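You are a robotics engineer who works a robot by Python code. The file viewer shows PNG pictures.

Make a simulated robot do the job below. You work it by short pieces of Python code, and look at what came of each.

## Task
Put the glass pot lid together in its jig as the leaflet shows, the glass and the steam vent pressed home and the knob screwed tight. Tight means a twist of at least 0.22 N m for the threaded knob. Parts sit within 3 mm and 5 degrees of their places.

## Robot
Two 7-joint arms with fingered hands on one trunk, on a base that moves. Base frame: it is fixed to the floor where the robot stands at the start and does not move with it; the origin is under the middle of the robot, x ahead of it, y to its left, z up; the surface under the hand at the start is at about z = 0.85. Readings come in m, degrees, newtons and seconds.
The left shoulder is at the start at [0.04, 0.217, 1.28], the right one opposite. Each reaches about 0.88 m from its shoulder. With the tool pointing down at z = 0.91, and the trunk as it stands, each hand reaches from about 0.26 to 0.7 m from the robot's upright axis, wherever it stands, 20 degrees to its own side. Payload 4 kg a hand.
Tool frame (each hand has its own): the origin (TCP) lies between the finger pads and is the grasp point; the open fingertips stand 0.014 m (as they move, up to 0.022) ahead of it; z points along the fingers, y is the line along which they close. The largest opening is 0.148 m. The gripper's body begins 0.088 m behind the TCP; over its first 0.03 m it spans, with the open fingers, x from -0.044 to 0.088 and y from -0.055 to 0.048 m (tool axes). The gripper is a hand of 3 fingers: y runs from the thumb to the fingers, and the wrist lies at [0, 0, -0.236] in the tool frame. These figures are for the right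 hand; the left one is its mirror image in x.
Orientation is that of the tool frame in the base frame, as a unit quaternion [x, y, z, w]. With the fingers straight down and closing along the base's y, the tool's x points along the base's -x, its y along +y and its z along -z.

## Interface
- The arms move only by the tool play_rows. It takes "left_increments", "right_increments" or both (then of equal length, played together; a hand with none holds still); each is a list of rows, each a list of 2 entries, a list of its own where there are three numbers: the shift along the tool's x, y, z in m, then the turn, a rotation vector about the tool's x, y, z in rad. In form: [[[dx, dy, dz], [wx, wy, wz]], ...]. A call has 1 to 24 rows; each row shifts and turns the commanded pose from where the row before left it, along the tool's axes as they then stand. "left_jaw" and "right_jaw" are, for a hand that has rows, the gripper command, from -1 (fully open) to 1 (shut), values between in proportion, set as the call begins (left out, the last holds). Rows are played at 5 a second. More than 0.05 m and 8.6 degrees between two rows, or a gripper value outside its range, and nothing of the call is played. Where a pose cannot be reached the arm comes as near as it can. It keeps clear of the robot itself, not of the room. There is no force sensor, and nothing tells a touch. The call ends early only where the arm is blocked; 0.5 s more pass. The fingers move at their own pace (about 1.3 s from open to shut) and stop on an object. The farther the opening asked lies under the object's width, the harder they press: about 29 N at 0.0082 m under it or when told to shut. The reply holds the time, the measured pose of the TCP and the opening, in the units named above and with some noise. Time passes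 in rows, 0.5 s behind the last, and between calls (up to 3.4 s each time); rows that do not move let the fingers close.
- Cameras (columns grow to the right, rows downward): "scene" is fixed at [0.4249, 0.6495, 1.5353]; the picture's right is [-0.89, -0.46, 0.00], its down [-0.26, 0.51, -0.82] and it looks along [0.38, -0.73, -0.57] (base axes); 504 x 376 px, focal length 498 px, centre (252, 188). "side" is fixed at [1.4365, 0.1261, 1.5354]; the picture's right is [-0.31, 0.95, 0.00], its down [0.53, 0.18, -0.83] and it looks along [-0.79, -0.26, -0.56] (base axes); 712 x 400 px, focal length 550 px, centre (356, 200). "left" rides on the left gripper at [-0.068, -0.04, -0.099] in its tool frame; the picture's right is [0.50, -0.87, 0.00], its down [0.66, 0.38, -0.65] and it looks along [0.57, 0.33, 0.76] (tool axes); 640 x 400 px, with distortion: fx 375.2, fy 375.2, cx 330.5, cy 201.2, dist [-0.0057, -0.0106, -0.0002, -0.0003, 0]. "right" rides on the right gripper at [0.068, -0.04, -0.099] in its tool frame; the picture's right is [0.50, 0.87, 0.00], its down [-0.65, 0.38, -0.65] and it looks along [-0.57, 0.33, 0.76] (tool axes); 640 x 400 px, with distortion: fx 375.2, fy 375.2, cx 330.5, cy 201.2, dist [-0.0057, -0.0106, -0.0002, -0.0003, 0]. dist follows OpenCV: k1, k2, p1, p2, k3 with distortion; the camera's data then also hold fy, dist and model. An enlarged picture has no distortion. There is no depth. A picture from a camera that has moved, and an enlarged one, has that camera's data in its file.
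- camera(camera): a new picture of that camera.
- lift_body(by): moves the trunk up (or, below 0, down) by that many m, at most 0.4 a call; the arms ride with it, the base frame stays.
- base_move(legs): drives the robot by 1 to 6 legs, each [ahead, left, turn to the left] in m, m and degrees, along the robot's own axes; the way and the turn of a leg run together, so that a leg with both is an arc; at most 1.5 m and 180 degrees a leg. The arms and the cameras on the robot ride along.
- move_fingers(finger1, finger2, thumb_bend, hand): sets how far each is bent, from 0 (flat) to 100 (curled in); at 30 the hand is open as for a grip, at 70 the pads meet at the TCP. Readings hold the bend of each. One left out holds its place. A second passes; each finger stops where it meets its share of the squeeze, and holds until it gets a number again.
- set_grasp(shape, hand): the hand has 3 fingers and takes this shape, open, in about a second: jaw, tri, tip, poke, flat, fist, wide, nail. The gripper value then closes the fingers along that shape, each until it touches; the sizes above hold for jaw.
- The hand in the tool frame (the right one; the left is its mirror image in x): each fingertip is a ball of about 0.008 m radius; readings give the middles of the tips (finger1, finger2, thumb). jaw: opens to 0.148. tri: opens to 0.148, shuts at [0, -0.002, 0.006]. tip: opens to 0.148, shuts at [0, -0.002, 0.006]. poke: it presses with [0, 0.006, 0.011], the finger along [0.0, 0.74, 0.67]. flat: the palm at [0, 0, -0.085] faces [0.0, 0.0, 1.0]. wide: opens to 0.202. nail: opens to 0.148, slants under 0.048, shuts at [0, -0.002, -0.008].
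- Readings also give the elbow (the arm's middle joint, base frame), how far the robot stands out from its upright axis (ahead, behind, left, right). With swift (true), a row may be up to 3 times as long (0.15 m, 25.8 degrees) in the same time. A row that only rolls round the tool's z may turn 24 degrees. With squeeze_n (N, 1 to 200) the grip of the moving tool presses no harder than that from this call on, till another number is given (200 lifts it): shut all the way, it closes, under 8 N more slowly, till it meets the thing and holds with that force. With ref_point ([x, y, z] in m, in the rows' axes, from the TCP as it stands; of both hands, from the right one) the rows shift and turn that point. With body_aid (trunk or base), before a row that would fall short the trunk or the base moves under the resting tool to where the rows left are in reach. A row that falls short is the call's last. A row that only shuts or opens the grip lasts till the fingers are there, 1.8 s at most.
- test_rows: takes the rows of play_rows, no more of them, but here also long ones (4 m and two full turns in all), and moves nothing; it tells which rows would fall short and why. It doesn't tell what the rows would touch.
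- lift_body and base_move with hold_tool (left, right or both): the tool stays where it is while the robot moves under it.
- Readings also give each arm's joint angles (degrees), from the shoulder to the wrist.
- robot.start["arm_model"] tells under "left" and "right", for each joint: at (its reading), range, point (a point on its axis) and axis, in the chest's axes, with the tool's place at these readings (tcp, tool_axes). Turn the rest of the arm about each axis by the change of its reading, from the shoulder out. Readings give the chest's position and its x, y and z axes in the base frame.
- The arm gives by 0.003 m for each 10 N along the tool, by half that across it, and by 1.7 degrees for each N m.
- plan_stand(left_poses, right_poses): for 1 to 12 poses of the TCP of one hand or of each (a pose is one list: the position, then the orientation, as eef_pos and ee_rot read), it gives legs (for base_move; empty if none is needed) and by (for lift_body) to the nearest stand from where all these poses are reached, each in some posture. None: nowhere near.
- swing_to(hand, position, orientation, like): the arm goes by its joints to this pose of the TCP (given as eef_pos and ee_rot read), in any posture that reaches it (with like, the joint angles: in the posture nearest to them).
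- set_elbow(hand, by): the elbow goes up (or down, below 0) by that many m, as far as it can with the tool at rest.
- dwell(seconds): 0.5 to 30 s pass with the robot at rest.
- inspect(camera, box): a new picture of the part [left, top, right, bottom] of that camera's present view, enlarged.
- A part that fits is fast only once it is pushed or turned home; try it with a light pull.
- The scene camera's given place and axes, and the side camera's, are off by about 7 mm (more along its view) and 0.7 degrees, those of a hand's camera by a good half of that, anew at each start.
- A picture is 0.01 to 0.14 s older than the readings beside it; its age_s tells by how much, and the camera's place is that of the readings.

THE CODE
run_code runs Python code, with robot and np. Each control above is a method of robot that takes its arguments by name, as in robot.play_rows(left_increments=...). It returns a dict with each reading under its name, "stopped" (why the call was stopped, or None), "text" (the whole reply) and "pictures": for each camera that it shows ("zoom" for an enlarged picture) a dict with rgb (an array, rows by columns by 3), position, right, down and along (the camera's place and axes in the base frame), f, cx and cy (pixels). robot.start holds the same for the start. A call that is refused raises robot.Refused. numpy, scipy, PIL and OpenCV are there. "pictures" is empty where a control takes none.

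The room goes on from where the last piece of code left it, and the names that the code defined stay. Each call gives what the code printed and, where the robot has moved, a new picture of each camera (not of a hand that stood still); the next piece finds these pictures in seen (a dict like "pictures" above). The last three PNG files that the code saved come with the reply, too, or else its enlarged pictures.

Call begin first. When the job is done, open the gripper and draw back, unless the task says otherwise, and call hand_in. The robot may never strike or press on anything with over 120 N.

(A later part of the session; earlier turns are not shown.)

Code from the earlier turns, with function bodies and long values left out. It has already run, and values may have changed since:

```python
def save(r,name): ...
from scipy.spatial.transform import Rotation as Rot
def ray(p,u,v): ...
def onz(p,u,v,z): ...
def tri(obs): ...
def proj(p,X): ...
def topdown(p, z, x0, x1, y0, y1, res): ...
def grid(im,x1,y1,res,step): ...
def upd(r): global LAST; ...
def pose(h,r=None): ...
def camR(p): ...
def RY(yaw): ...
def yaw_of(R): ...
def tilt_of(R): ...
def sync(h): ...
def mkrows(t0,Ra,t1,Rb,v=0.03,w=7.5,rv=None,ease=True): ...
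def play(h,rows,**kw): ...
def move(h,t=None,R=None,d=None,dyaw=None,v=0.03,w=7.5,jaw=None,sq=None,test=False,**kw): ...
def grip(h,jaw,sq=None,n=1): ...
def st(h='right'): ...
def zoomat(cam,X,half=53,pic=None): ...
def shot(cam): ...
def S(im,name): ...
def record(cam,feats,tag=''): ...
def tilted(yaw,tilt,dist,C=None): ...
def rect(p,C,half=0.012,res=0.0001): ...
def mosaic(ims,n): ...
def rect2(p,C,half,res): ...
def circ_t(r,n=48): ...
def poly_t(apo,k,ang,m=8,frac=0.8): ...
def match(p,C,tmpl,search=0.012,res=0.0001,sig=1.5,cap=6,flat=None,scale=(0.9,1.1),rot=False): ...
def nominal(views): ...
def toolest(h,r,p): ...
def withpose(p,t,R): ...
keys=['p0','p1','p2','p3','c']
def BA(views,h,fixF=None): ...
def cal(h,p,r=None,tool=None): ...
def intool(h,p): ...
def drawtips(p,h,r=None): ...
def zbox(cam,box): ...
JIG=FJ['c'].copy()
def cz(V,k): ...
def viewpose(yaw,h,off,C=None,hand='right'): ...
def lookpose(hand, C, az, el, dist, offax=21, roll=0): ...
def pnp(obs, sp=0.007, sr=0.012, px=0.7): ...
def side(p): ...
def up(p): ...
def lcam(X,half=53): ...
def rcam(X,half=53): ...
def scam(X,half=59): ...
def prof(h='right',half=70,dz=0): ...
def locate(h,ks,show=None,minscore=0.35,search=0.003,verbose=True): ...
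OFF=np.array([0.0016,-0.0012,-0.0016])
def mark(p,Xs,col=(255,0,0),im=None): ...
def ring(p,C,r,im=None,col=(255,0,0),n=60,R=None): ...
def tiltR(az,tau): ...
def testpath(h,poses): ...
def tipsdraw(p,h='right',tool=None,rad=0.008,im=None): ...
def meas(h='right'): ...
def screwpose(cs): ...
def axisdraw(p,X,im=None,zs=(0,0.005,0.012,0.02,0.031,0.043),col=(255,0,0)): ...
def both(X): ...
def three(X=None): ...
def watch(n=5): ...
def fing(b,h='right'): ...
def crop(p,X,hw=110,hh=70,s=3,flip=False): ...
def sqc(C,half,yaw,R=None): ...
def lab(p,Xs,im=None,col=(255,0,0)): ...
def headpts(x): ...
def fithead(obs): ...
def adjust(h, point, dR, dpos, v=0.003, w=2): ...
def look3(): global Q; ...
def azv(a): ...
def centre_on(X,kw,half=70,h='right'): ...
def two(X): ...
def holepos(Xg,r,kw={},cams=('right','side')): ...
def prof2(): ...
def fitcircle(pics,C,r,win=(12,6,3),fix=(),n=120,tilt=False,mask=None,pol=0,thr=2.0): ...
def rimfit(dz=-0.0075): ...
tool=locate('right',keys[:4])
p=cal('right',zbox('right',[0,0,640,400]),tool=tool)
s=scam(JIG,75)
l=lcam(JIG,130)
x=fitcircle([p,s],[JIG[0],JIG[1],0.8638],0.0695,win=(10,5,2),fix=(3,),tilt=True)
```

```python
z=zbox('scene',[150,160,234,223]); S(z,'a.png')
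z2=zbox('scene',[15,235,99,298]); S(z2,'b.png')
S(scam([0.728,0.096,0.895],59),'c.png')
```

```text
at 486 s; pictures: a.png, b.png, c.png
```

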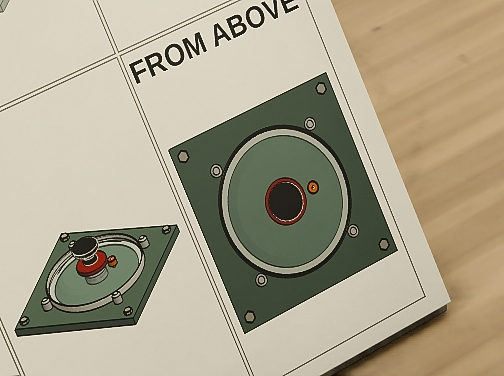

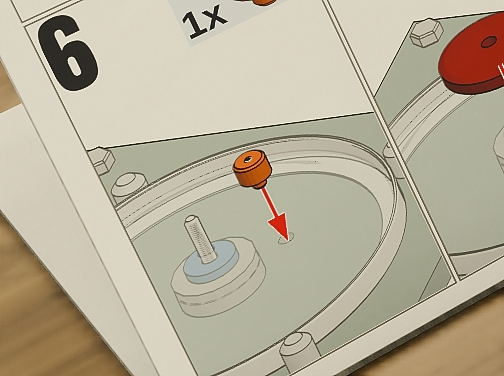

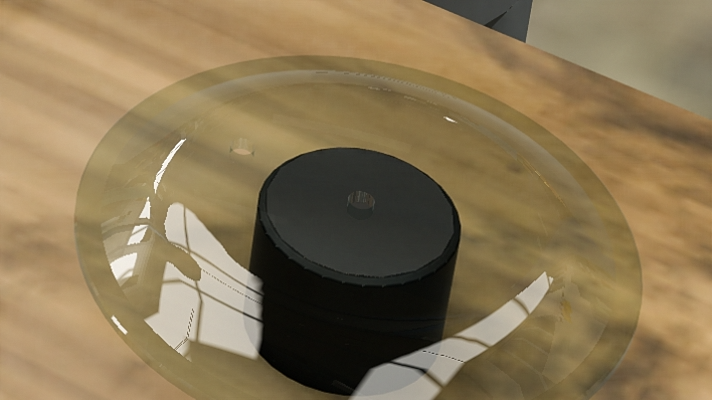

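```python
move('right',[0.66,-0.33,0.99],RY(102))
upd(robot.set_grasp(shape='jaw',hand='right')); grip('right',0.0)
ROBS=lookpose('right',JIG+[0,0,0.005],266,16,0.34,27); print(ROBS[0])
tx=move('right',*ROBS,test=True); print(tx)
if tx.startswith('every'): move('right',*ROBS,v=0.02,w=5); st(); print(LAST['right_elbow'])
GL=np.array([0.728,0.096,0.895])
move('left',[0.62,0.08,1.04],RY(150),v=0.02,w=5)
upd(robot.set_grasp(shape='wide',hand='left'))
GV=[];GZ=[]
for yaw,h,off in [(200,0.11,0.07),(120,0.11,0.07),(50,0.11,0.06)]:
    t,R=viewpose(yaw,h,off,GL,'left')
    tx=move('left',t,R,test=True)
    if not tx.startswith('every'): print(yaw,tx); continue
    move('left',t,R); upd(robot.dwell(seconds=0.5)); GV.append(lcam(GL,180)); GZ.append(lcam(GL+azv(252)*0.02,70)); st('left')
GV.append(scam(GL-[0,0,0.008],64)); GZ.append(scam(GL))
S(mosaic([z['rgb'] for z in GV],2),'a.png'); S(mosaic([z['rgb'] for z in GZ],2),'b.png'); S(up(rcam(GL,70)),'c.png')
```

```text
[ 0.6514 -0.3645  0.9627]
every row is in reach
right fingertips at the last pose, as now bent (base frame): [[0.61, -0.371, 0.944], [0.651, -0.329, 0.992], [0.687, -0.377, 0.944]]
right pos [ 0.6494 -0.3621  0.9652] yaw 45.5 tilt [ 2.9  41.73] meas-cmd mm [-2.   2.4  2.5] rot [-0.1   0.08 -0.04] open 0.0736 J [62.1, 68.1, -79.0, 80.9, -70.7, 78.6, 7.1] clk 495.4
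[0.3672, -0.562, 1.2122]
left pos [0.6559 0.1114 1.0058] yaw -160.0 tilt [-0.04  0.23] meas-cmd mm [-3.2  3.   0.8] rot [0.23 0.04 0.04] open 0.2018 J [74.6, 31.3, -75.3, 105.5, -144.6, 124.2, 138.3] clk 502.8
left pos [0.7257 0.1665 1.0061] yaw 120.3 tilt [-0.03  0.41] meas-cmd mm [-2.5  0.5  1.1] rot [0.41 0.03 0.25] open 0.2018 J [85.6, 34.3, -89.7, 89.6, -127.7, 106.5, 51.9] clk 506.3
left pos [0.7819 0.1171 1.0052] yaw 50.2 tilt [-0.25  0.26] meas-cmd mm [-2.5  0.7  0.2] rot [0.26 0.25 0.16] open 0.2018 J [90.7, 21.1, -99.3, 69.4, -116.4, 98.5, -22.1] clk 509.5
at 510 s; pictures: scene, right, left, side, a.png, b.png, c.png
```

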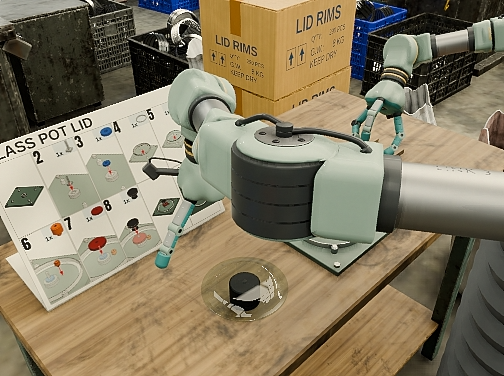

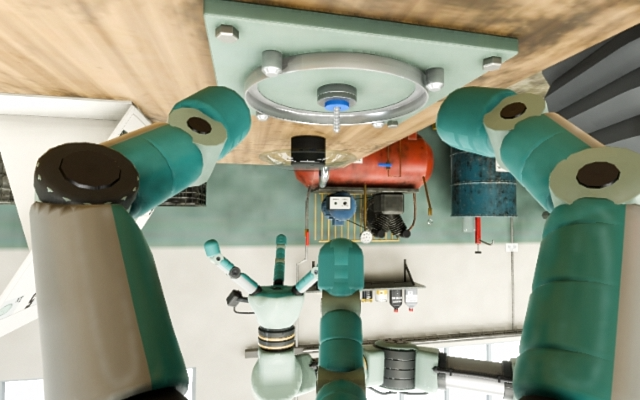

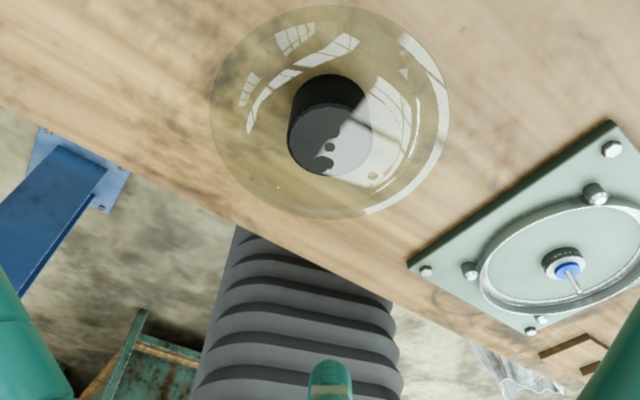

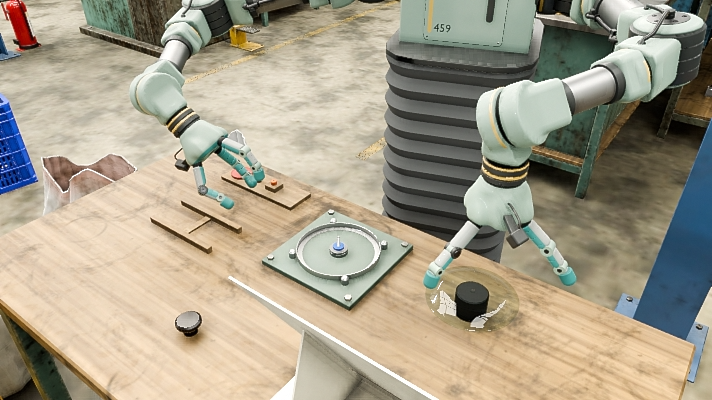

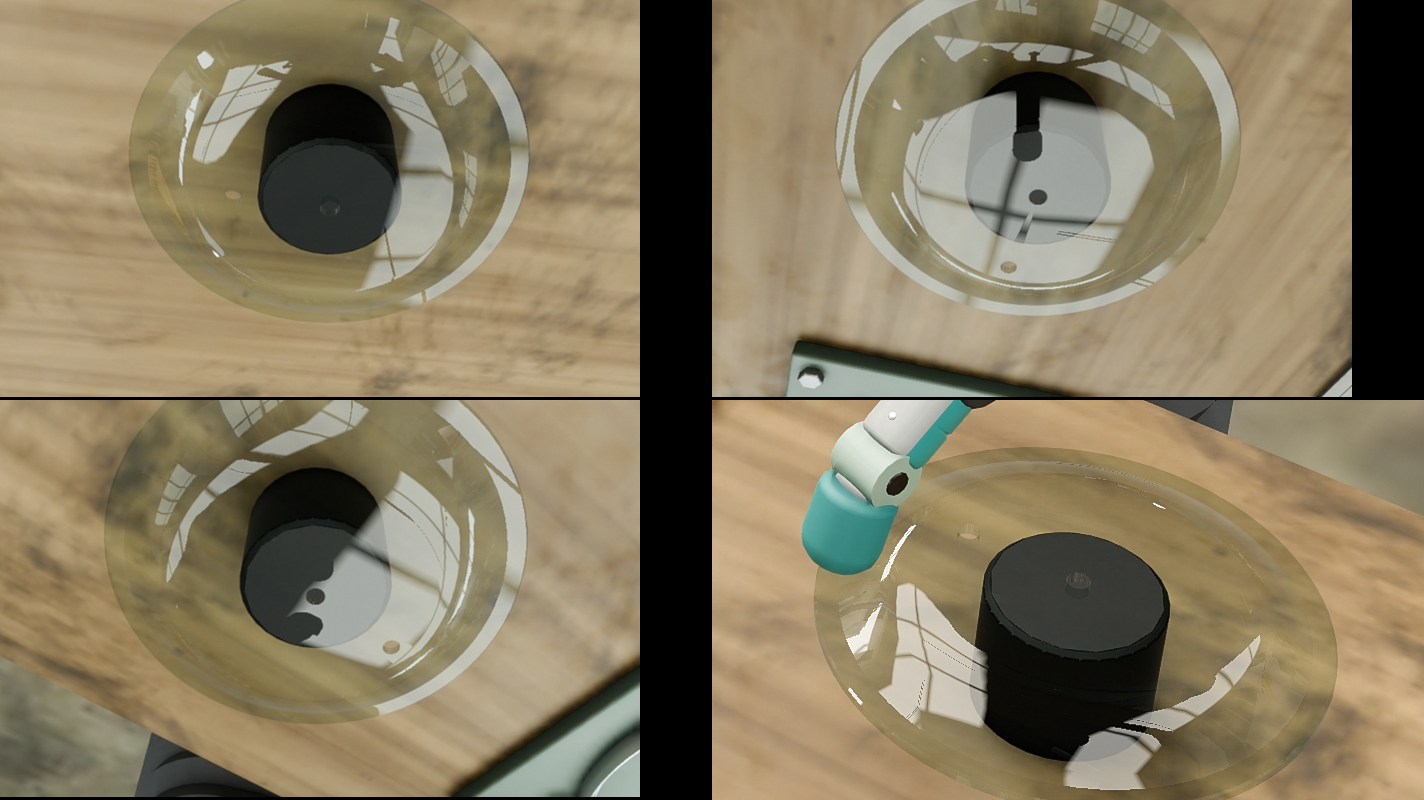

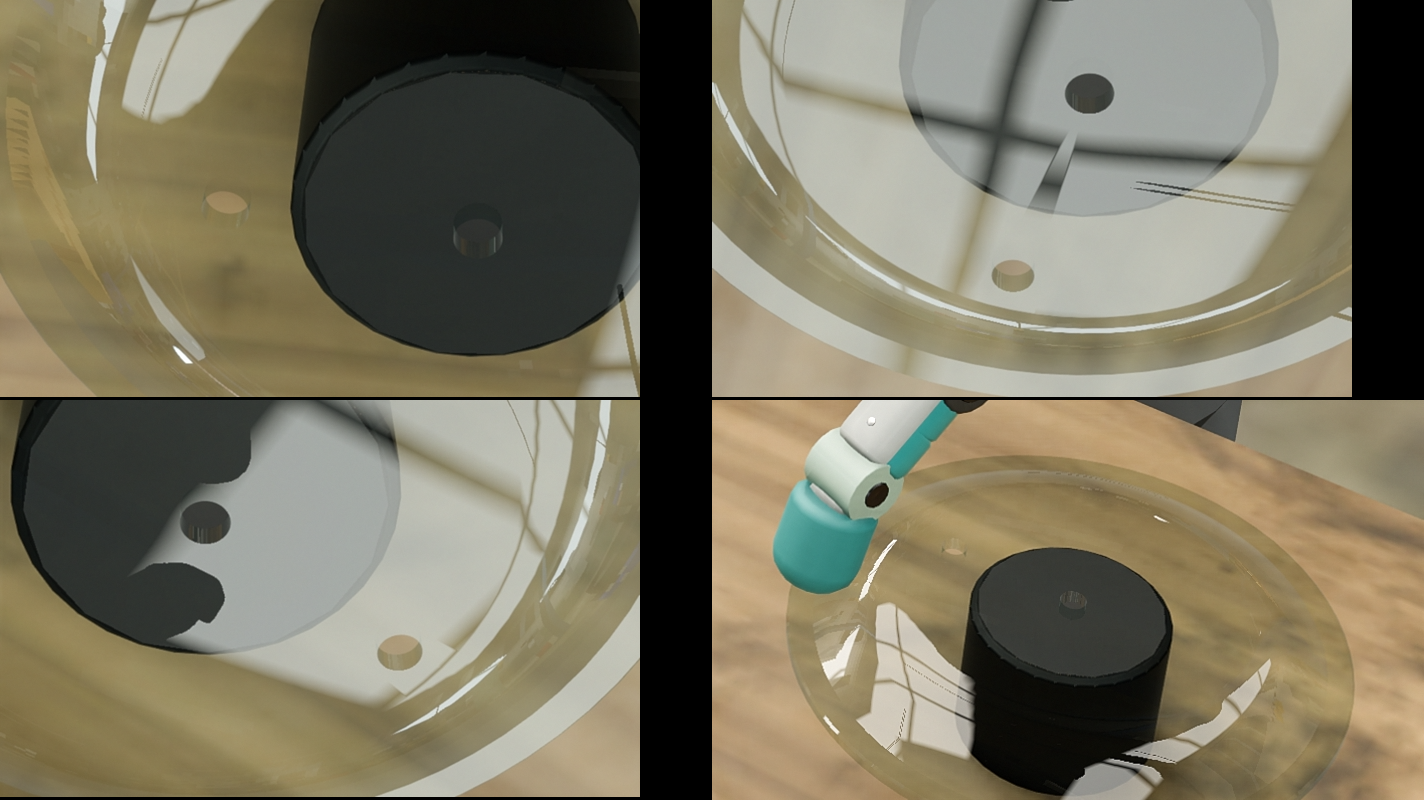

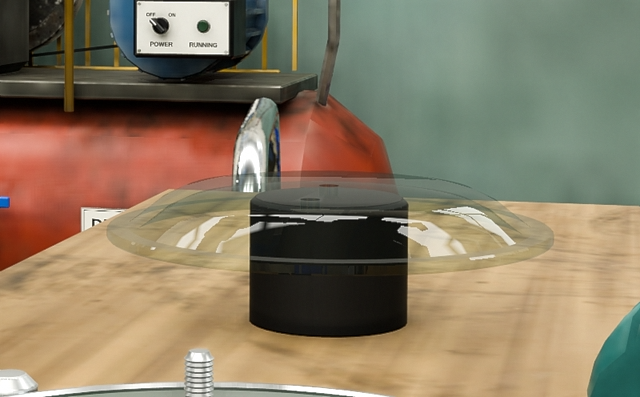

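```python
GC,e=tri([(GZ[0],478,237),(GZ[1],1089-712,93),(GZ[2],205.5,122.5),(GZ[3],1073-712,200)]); print('centre hole top',GC,e)
GH,e=tri([(GZ[1],1013-712,276),(GZ[2],399.5,253)]); print('vent hole top',GH,e,'dist',np.linalg.norm((GH-GC)[:2]),'az',np.degrees(np.arctan2(*(GH-GC)[1::-1]))%360)
print('hole dia',np.linalg.norm(onz(GZ[1],1064.5-712,93,GC[2])-onz(GZ[1],1114-712,93,GC[2])),np.linalg.norm(onz(GZ[2],377,253,GH[2])-onz(GZ[2],422,253,GH[2])))
Rz=rcam(GL,70)
xg=fitcircle(GV,GC-[0,0,0.016],0.0785,win=(8,4,2),tilt=True)
S(mosaic([ring(z,xg[:3],xg[3]) for z in GV],2),'a.png'); q=crop(Rz,xg[:3],250,70,3,flip=True); S(ring(q,xg[:3],xg[3],mark(q,[GC,GH])),'b.png')
```

```text
centre hole top [0.7305 0.0985 0.8979] [0.0007, 0.0003, 0.0003, 0.0007]
vent hole top [0.7188 0.0633 0.8978] [0.0002, 0.0002] dist 0.037045819633180724 az 251.68663254121316
hole dia 0.007127348992495295 0.00671446841288932
circle [0.7302 0.0984 0.8841 0.0776] tilt [ 0.46 -0.34] n 352 med res 0.47
at 510 s; pictures: a.png, b.png
```

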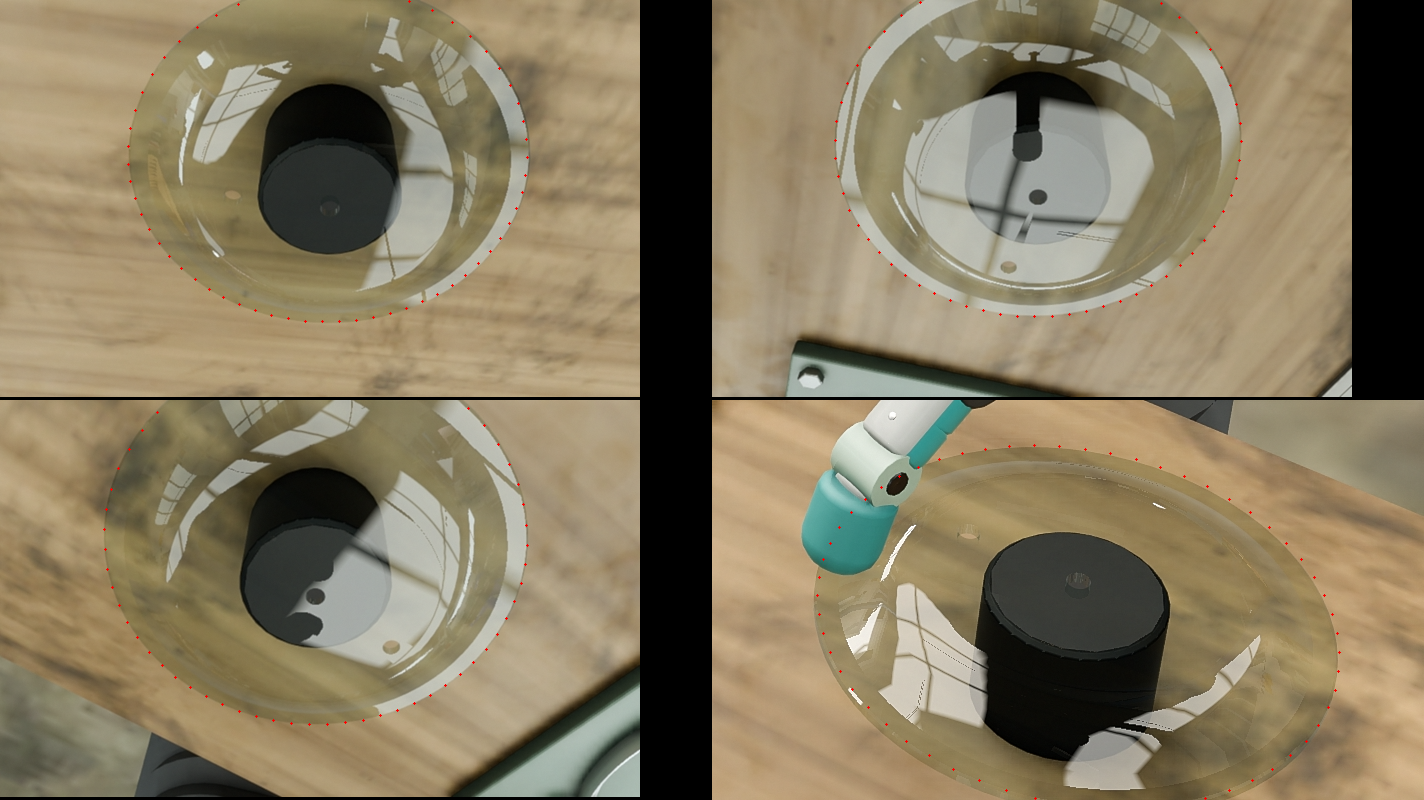

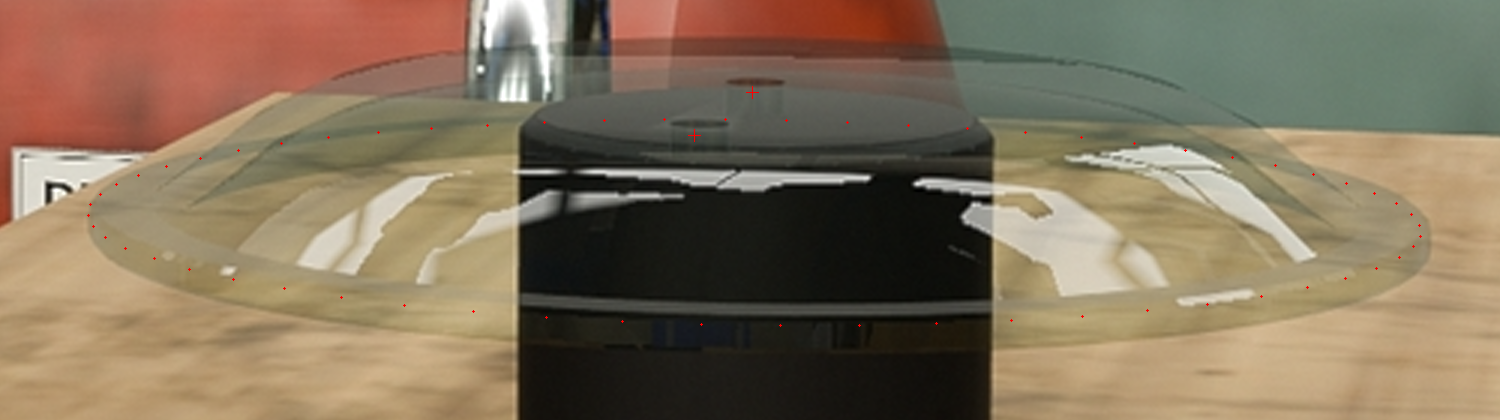

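```python
OFFL=np.array([0.0026,-0.0012,-0.0012])
move('left',np.array([GC[0],GC[1],1.0])+OFFL,RY(110))
move('left',np.array([GC[0],GC[1],0.96])+OFFL,RY(162))
grip('left',-0.78,sq=200)
move('left',np.array([GC[0],GC[1],0.91])+OFFL,v=0.012)
t,R=meas('left'); e=GC-t; print(e*1000)
move('left',d=[e[0]*0.7,e[1]*0.7,0.8865-t[2]],v=0.004)
t,R=meas('left'); print((GC-t)*1000); st('left'); print(LAST['left_fingertips'])
z=lcam(GC,90); S(mark(z,[GC,GH],im=mark(z,[[t[0],t[1],GC[2]]],(0,255,0))),'a.png')
Rz=rcam(GL,90); S(up(tipsdraw(Rz,'left',(t,R))),'b.png'); S(scam(GL,75),'c.png')
```

```text
[ 0.0832  0.1355 -9.785 ]
[-0.1582  0.0207  9.7724]
left pos [0.7312 0.0983 0.889 ] yaw 162.2 tilt [0. 0.] meas-cmd mm [-1.9  0.9  1.4] rot [0.   0.   0.17] open 0.1784 J [69.2, 22.7, -83.3, 78.5, -140.3, 102.0, 95.9] clk 520.2
[[-0.0854, 0.0491, -0.005], [0.0848, 0.049, -0.0038], [0.0001, -0.0971, -0.0052]]
at 520 s; pictures: scene, left, side, a.png, b.png, c.png
```

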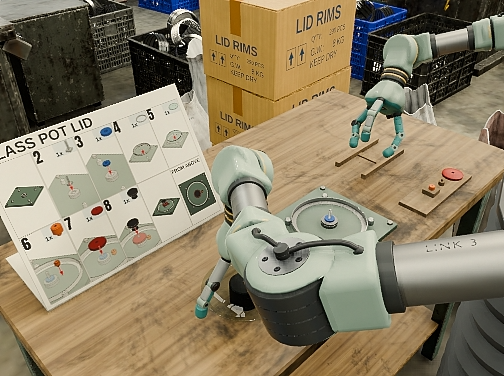

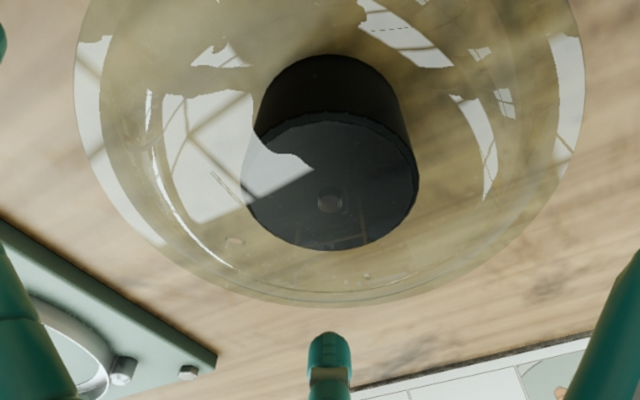

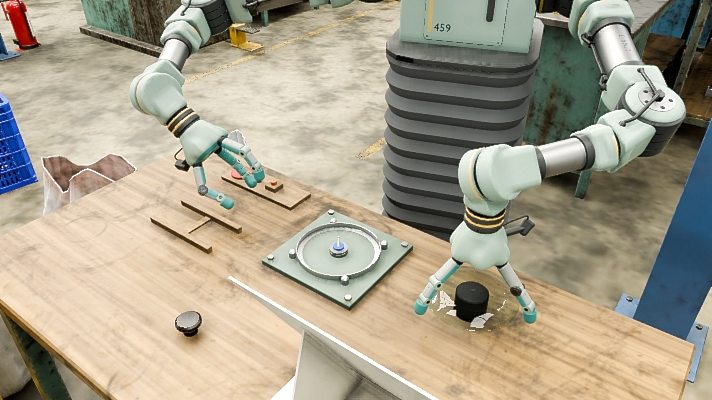

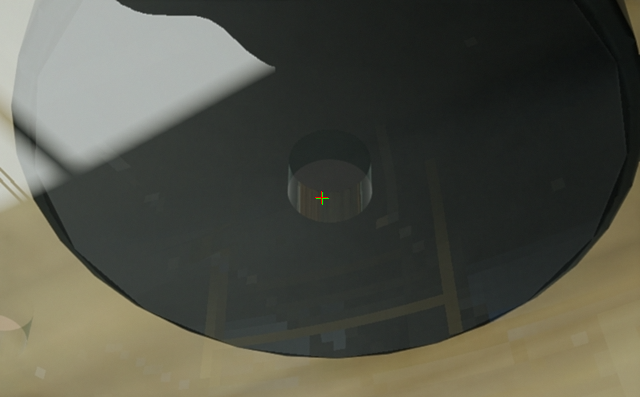

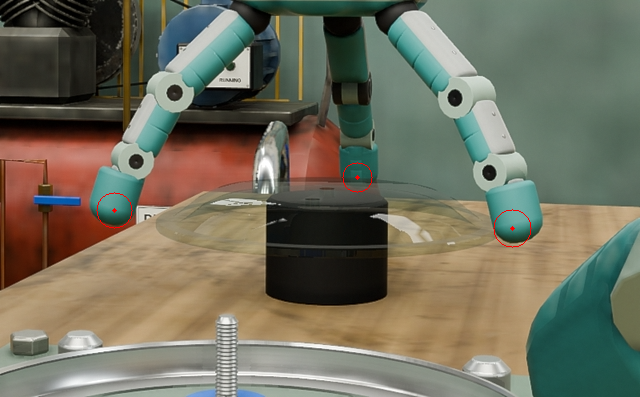

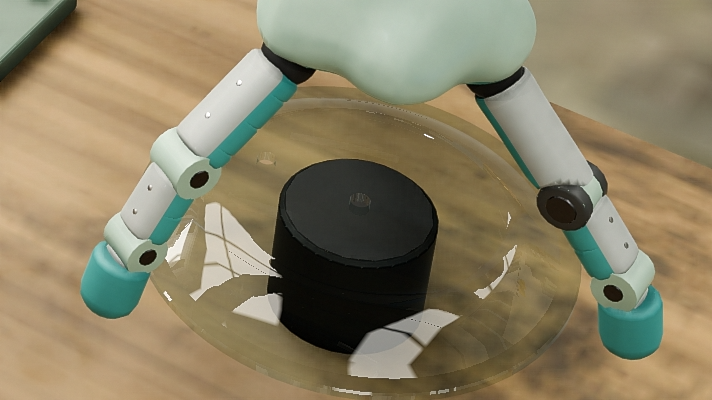

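```python
e=onz(z,330,190,GC[2])-z['tool'][0]; print(e*1000)
move('left',d=[e[0]*0.7,e[1]*0.7,-0.0022],v=0.002)
grip('left',-0.62)
t,R=meas('left'); print((GC-t)*1000); print(LAST['left_fingertips'],LAST['left_opening'])
ims=[]
for i in (0,1):
    X=t+R.apply(LAST['left_fingertips'][i]); Rz=rcam(X); ims.append(up(tipsdraw(Rz,'left',(t,R))))
X=t+R.apply(LAST['left_fingertips'][2]); ims.append(scam(X)['rgb'][:397,36:676]); ims.append(cal('left',zbox('left',[0,0,640,400]))['rgb'])
S(mosaic(ims,2),'a.png')
```

```text
[-0.1491  1.1576  9.7724]
[ 0.0198 -0.7053 11.9731]
[[-0.0769, 0.0455, 0.001], [0.0769, 0.0453, 0.0022], [0.0002, -0.0902, 0.0008]] 0.1644
at 523 s; pictures: scene, left, side, a.png
```

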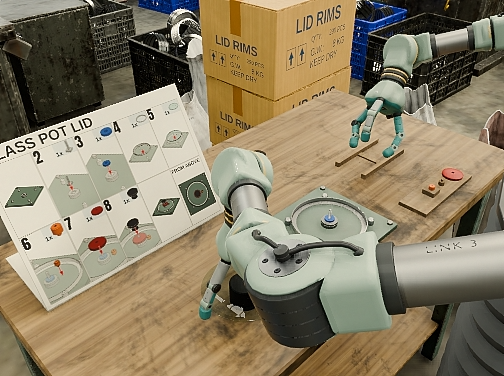

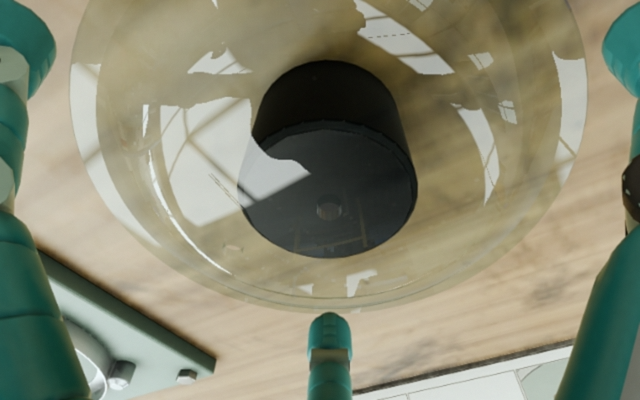

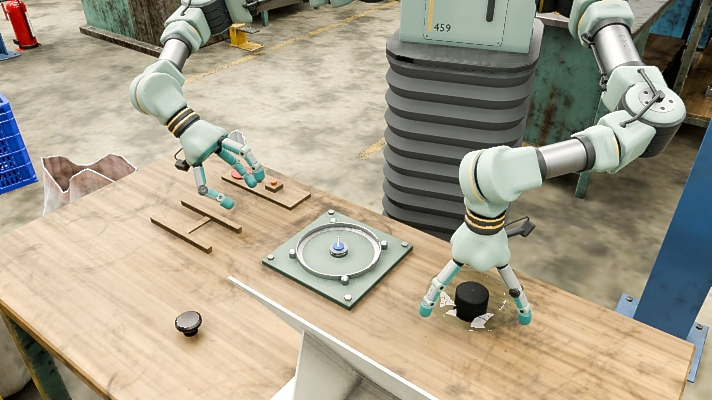

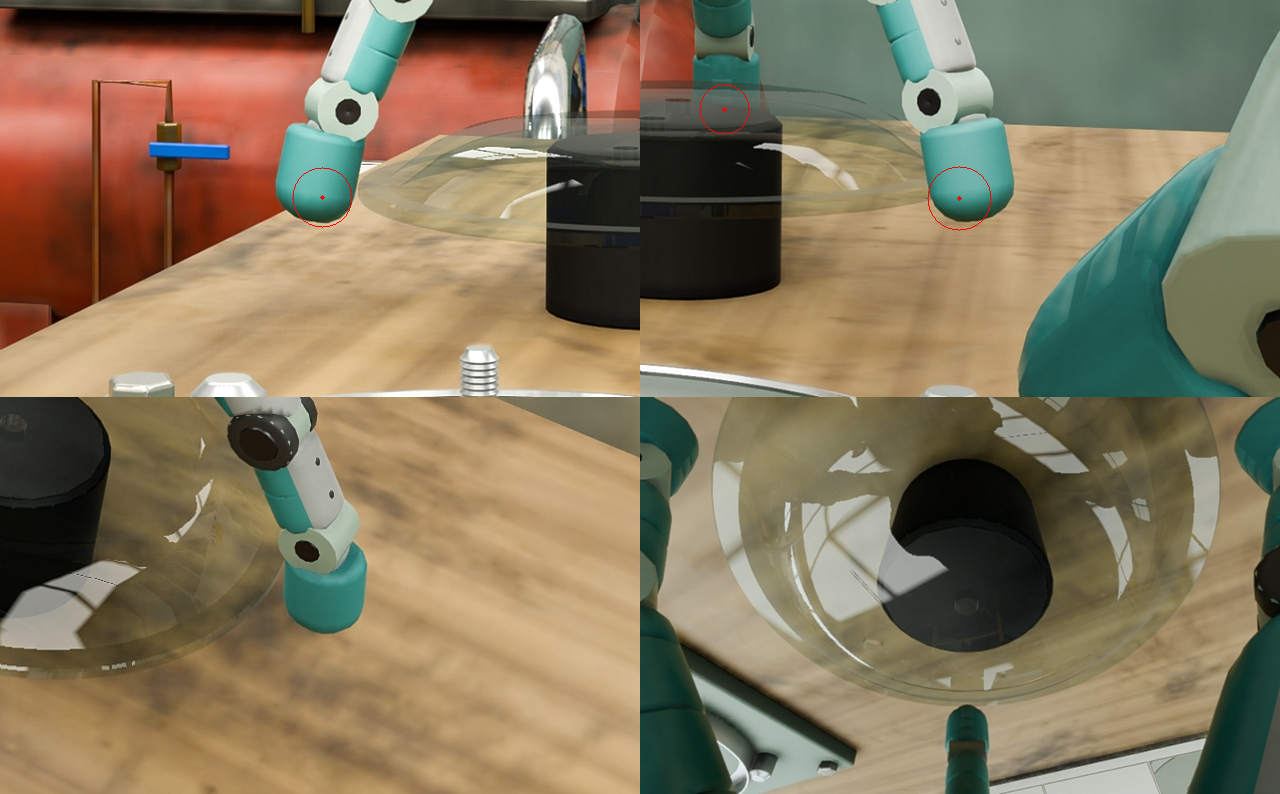

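```python
def watchl(n=5):
    A=[]
    for i in range(n):
        upd(robot.dwell(seconds=0.5)); A.append(np.array(LAST['left_fingertips']))
    A=np.array(A)*1000
    print(' r',np.linalg.norm(A[-1][:,:2],axis=1).round(1),'z',A[-1][:,2],'spread',np.ptp(A,axis=0).max().round(1),LAST['left_opening'],LAST['left_eef_pos'])
ims=[]
grip('left',-0.48,sq=200); watchl(3); ims.append(up(rcam(GL,75))); ims.append(zbox('left',[0,0,640,400])['rgb'])
move('left',d=[0,0,0.004],v=0.0012); watchl(2); ims.append(up(rcam(GL,75))); ims.append(zbox('left',[0,0,640,400])['rgb'])
upd(robot.dwell(seconds=6)); watchl(2); ims.append(up(rcam(GL,75))); ims.append(zbox('left',[0,0,640,400])['rgb'])
S(mosaic(ims,2),'a.png')
```

```text
r [84.1 84.3 83.6] z [4.9 4.7 4.1] spread 2.2 0.1494 [0.7311, 0.0989, 0.8875]
 r [82.4 81.7 84.1] z [5.7 5.4 3.4] spread 2.2 0.1455 [0.7301, 0.0988, 0.8935]
 r [83.6 82.6 83.1] z [5.8 5.2 5.4] spread 1.6 0.1487 [0.7293, 0.0996, 0.8905]
at 536 s; pictures: scene, left, side, a.png
```

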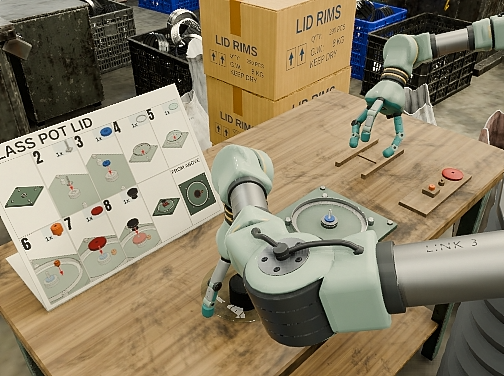

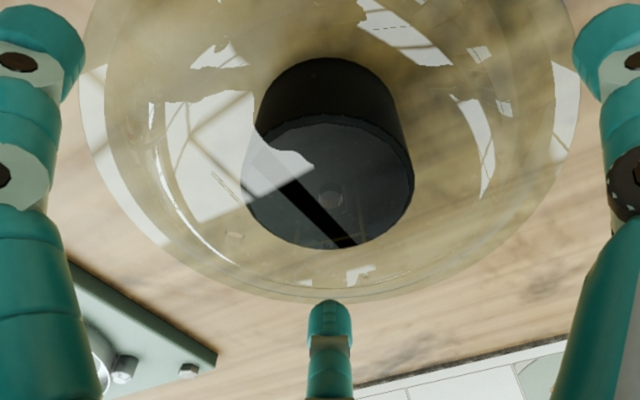

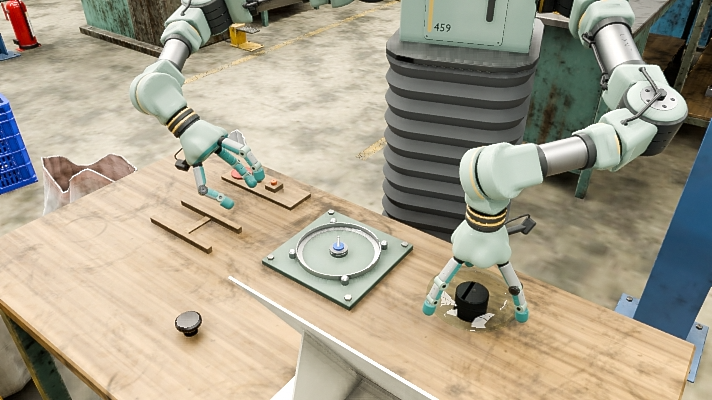

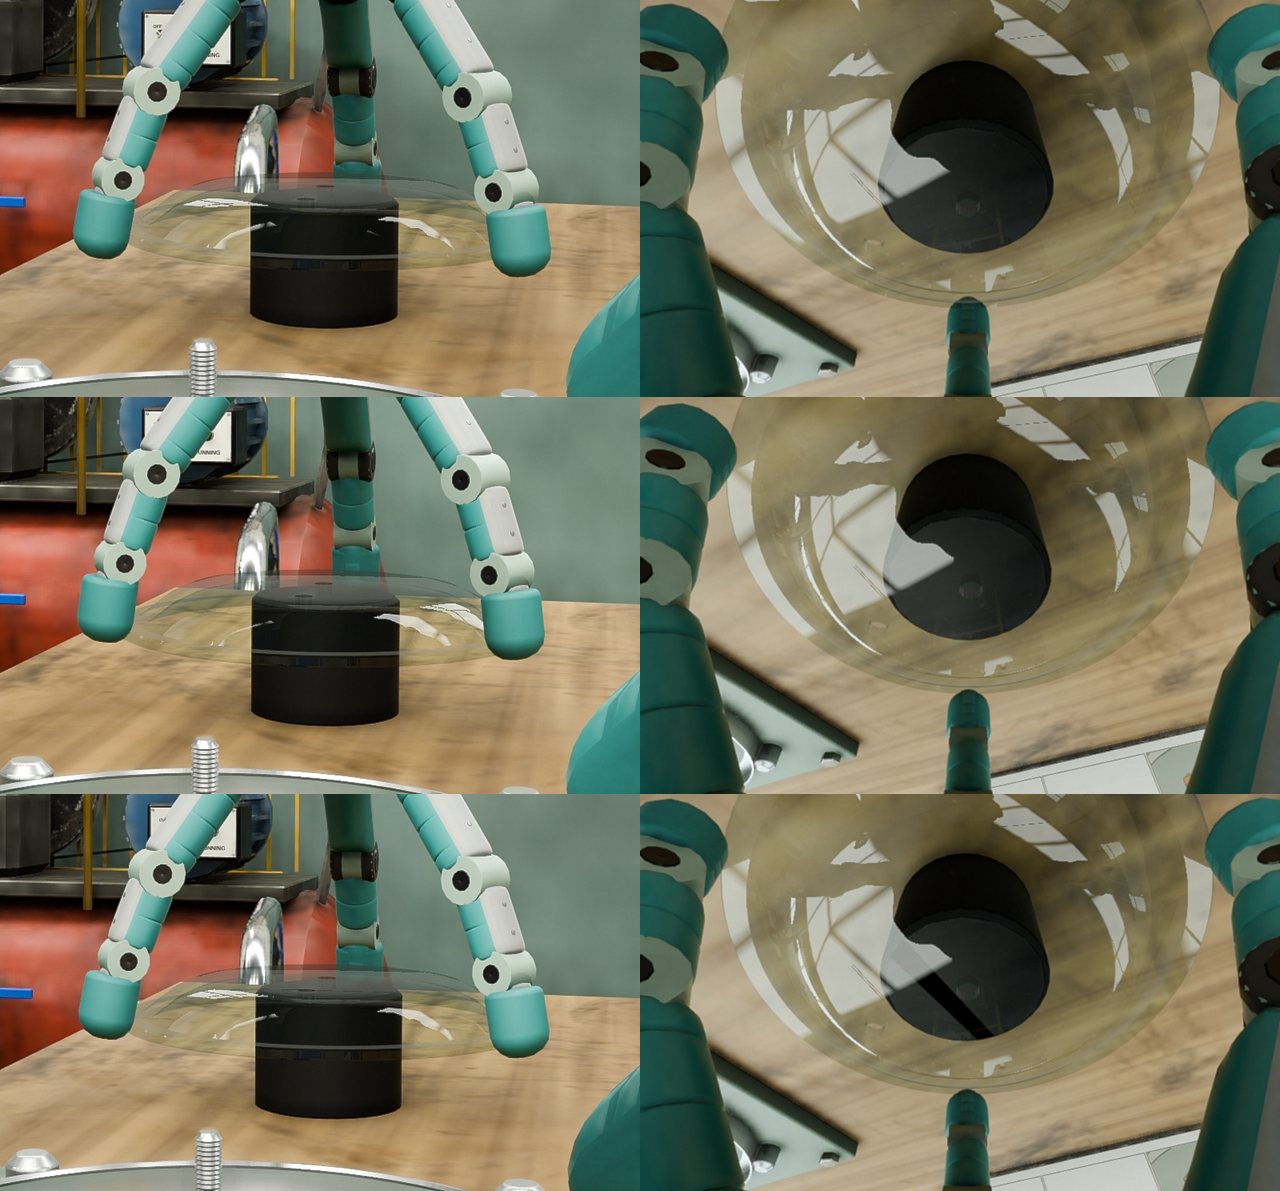

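```python
grip('left',-0.7); t,R=meas('left'); print(t)
z=lcam(GC,90); S(mark(z,[GC,GH],im=mark(z,[[t[0],t[1],GC[2]]],(0,255,0))),'b.png')
move('left',d=[0,0,-0.008],v=0.002)
t,R=meas('left'); print((GC-t)*1000)
ims=[]
def gl2(): ims.append(up(rcam(GL,75))); ims.append(zbox('left',[0,0,640,400])['rgb'])
grip('left',-0.61); watchl(1); gl2()
grip('left',-0.50,sq=200); watchl(3); gl2()
move('left',d=[0,0,0.005],v=0.0012); watchl(3); gl2()
S(mosaic(ims,2),'a.png')
```

```text
[0.7295 0.0992 0.8897]
[ 0.9628 -0.4325 16.5119]
 r [89.4 90.  88.5] z [2.2 2.3 0.8] spread 0.0 0.1638 [0.7296, 0.1001, 0.8814]
 r [85.4 84.6 86. ] z [5.  4.4 3.7] spread 3.0 0.1515 [0.7314, 0.099, 0.882]
 r [84.6 84.  84.9] z [5.1 4.8 4.3] spread 3.0 0.1492 [0.7312, 0.0999, 0.8869]
at 548 s; pictures: scene, left, side, b.png, a.png
```

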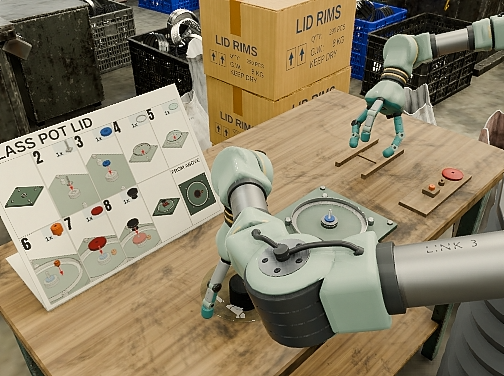

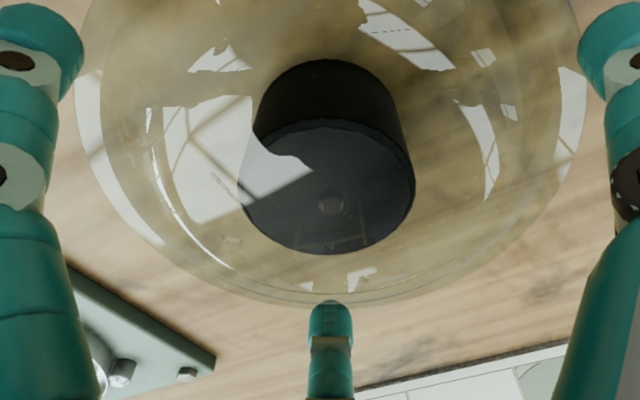

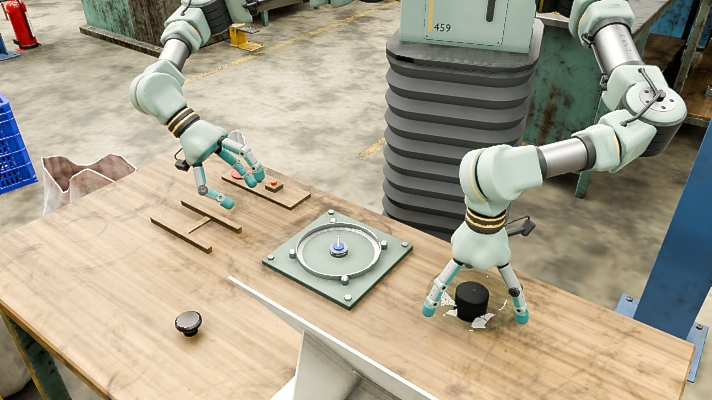

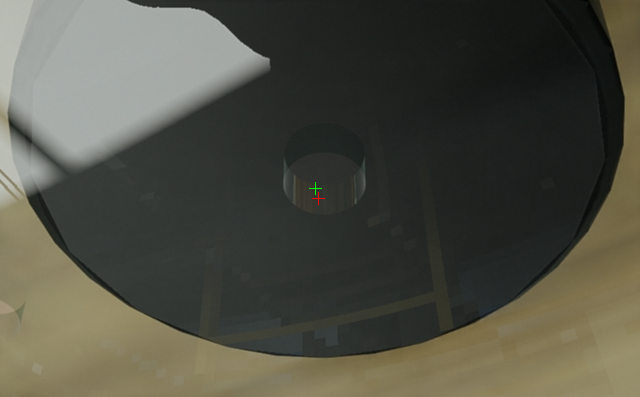

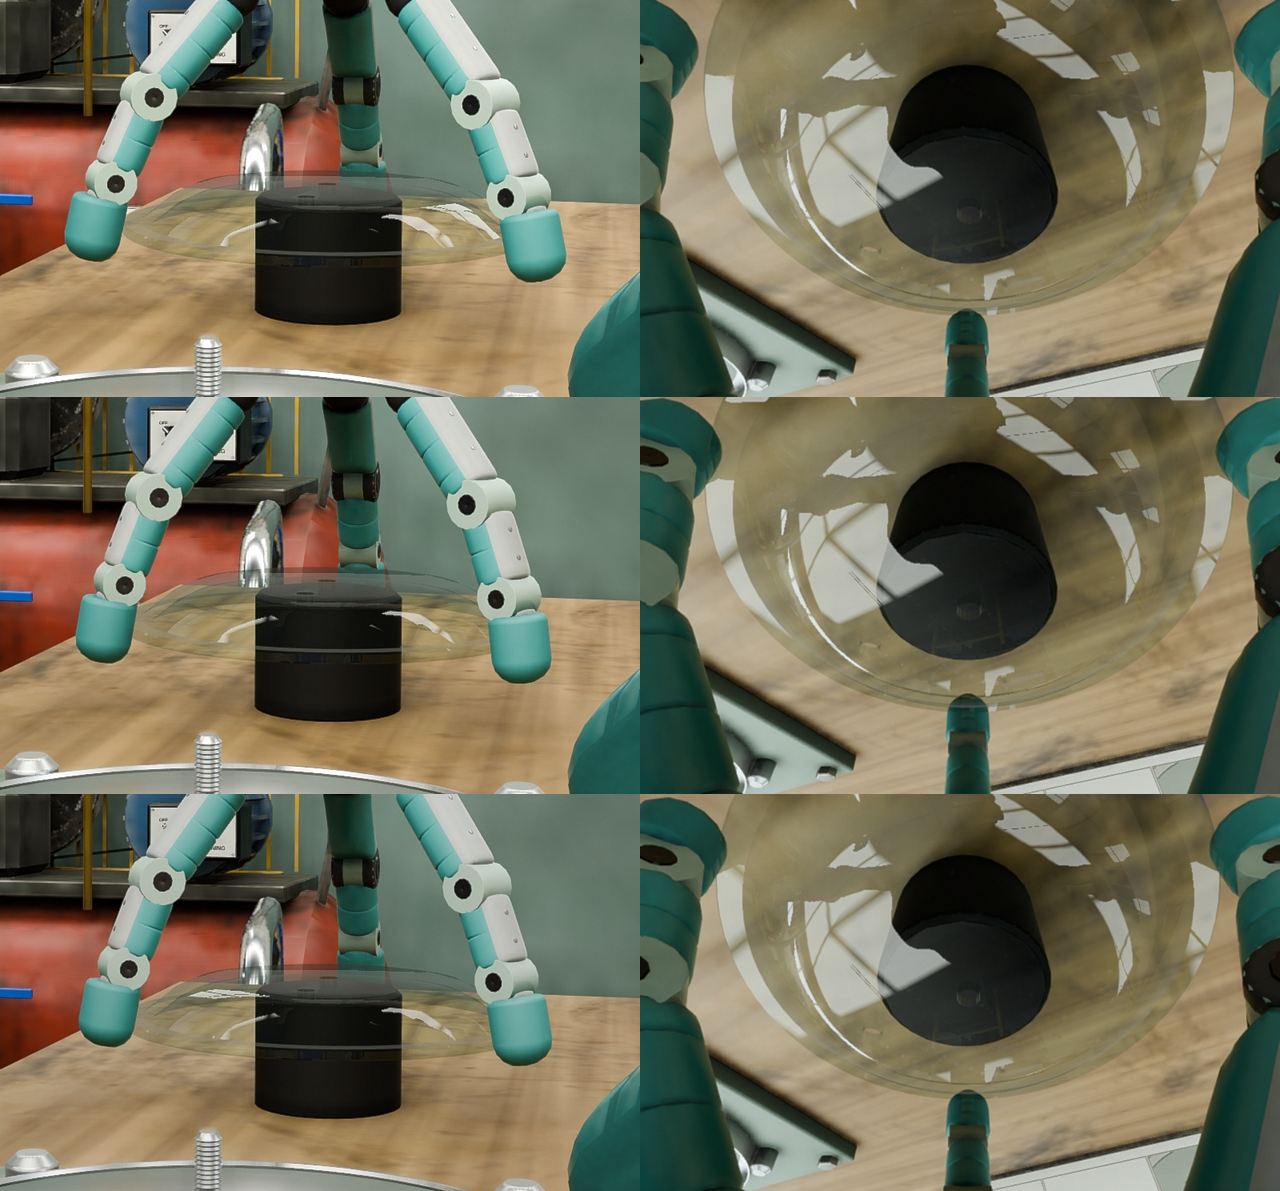

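```python
grip('left',-0.7); move('left',d=[0,0,-0.004],v=0.002)
t,R=meas('left'); print((GC-t)*1000)
ims=[]
grip('left',-0.36,sq=200); watchl(2); watchl(3); gl2()
move('left',d=[0,0,0.006],v=0.0015); watchl(3); gl2()
upd(robot.dwell(seconds=4)); watchl(3); gl2()
S(mosaic(ims,2),'a.png')
```

```text
[ 0.7701 -0.2303 15.1379]
 r [82.6 83.  84.9] z [5.1 4.9 3.5] spread 1.4 0.1428 [0.7304, 0.0998, 0.8835]
 r [81.4 83.  84.9] z [4.9 4.9 3.5] spread 0.0 0.1429 [0.7304, 0.0998, 0.8836]
 r [82.8 83.  84.9] z [5.5 4.9 3.5] spread 1.3 0.1428 [0.731, 0.0994, 0.889]
 r [82.9 83.  83.6] z [5.  4.9 3.8] spread 0.0 0.1428 [0.731, 0.0994, 0.889]
at 564 s; pictures: scene, left, side, a.png
```

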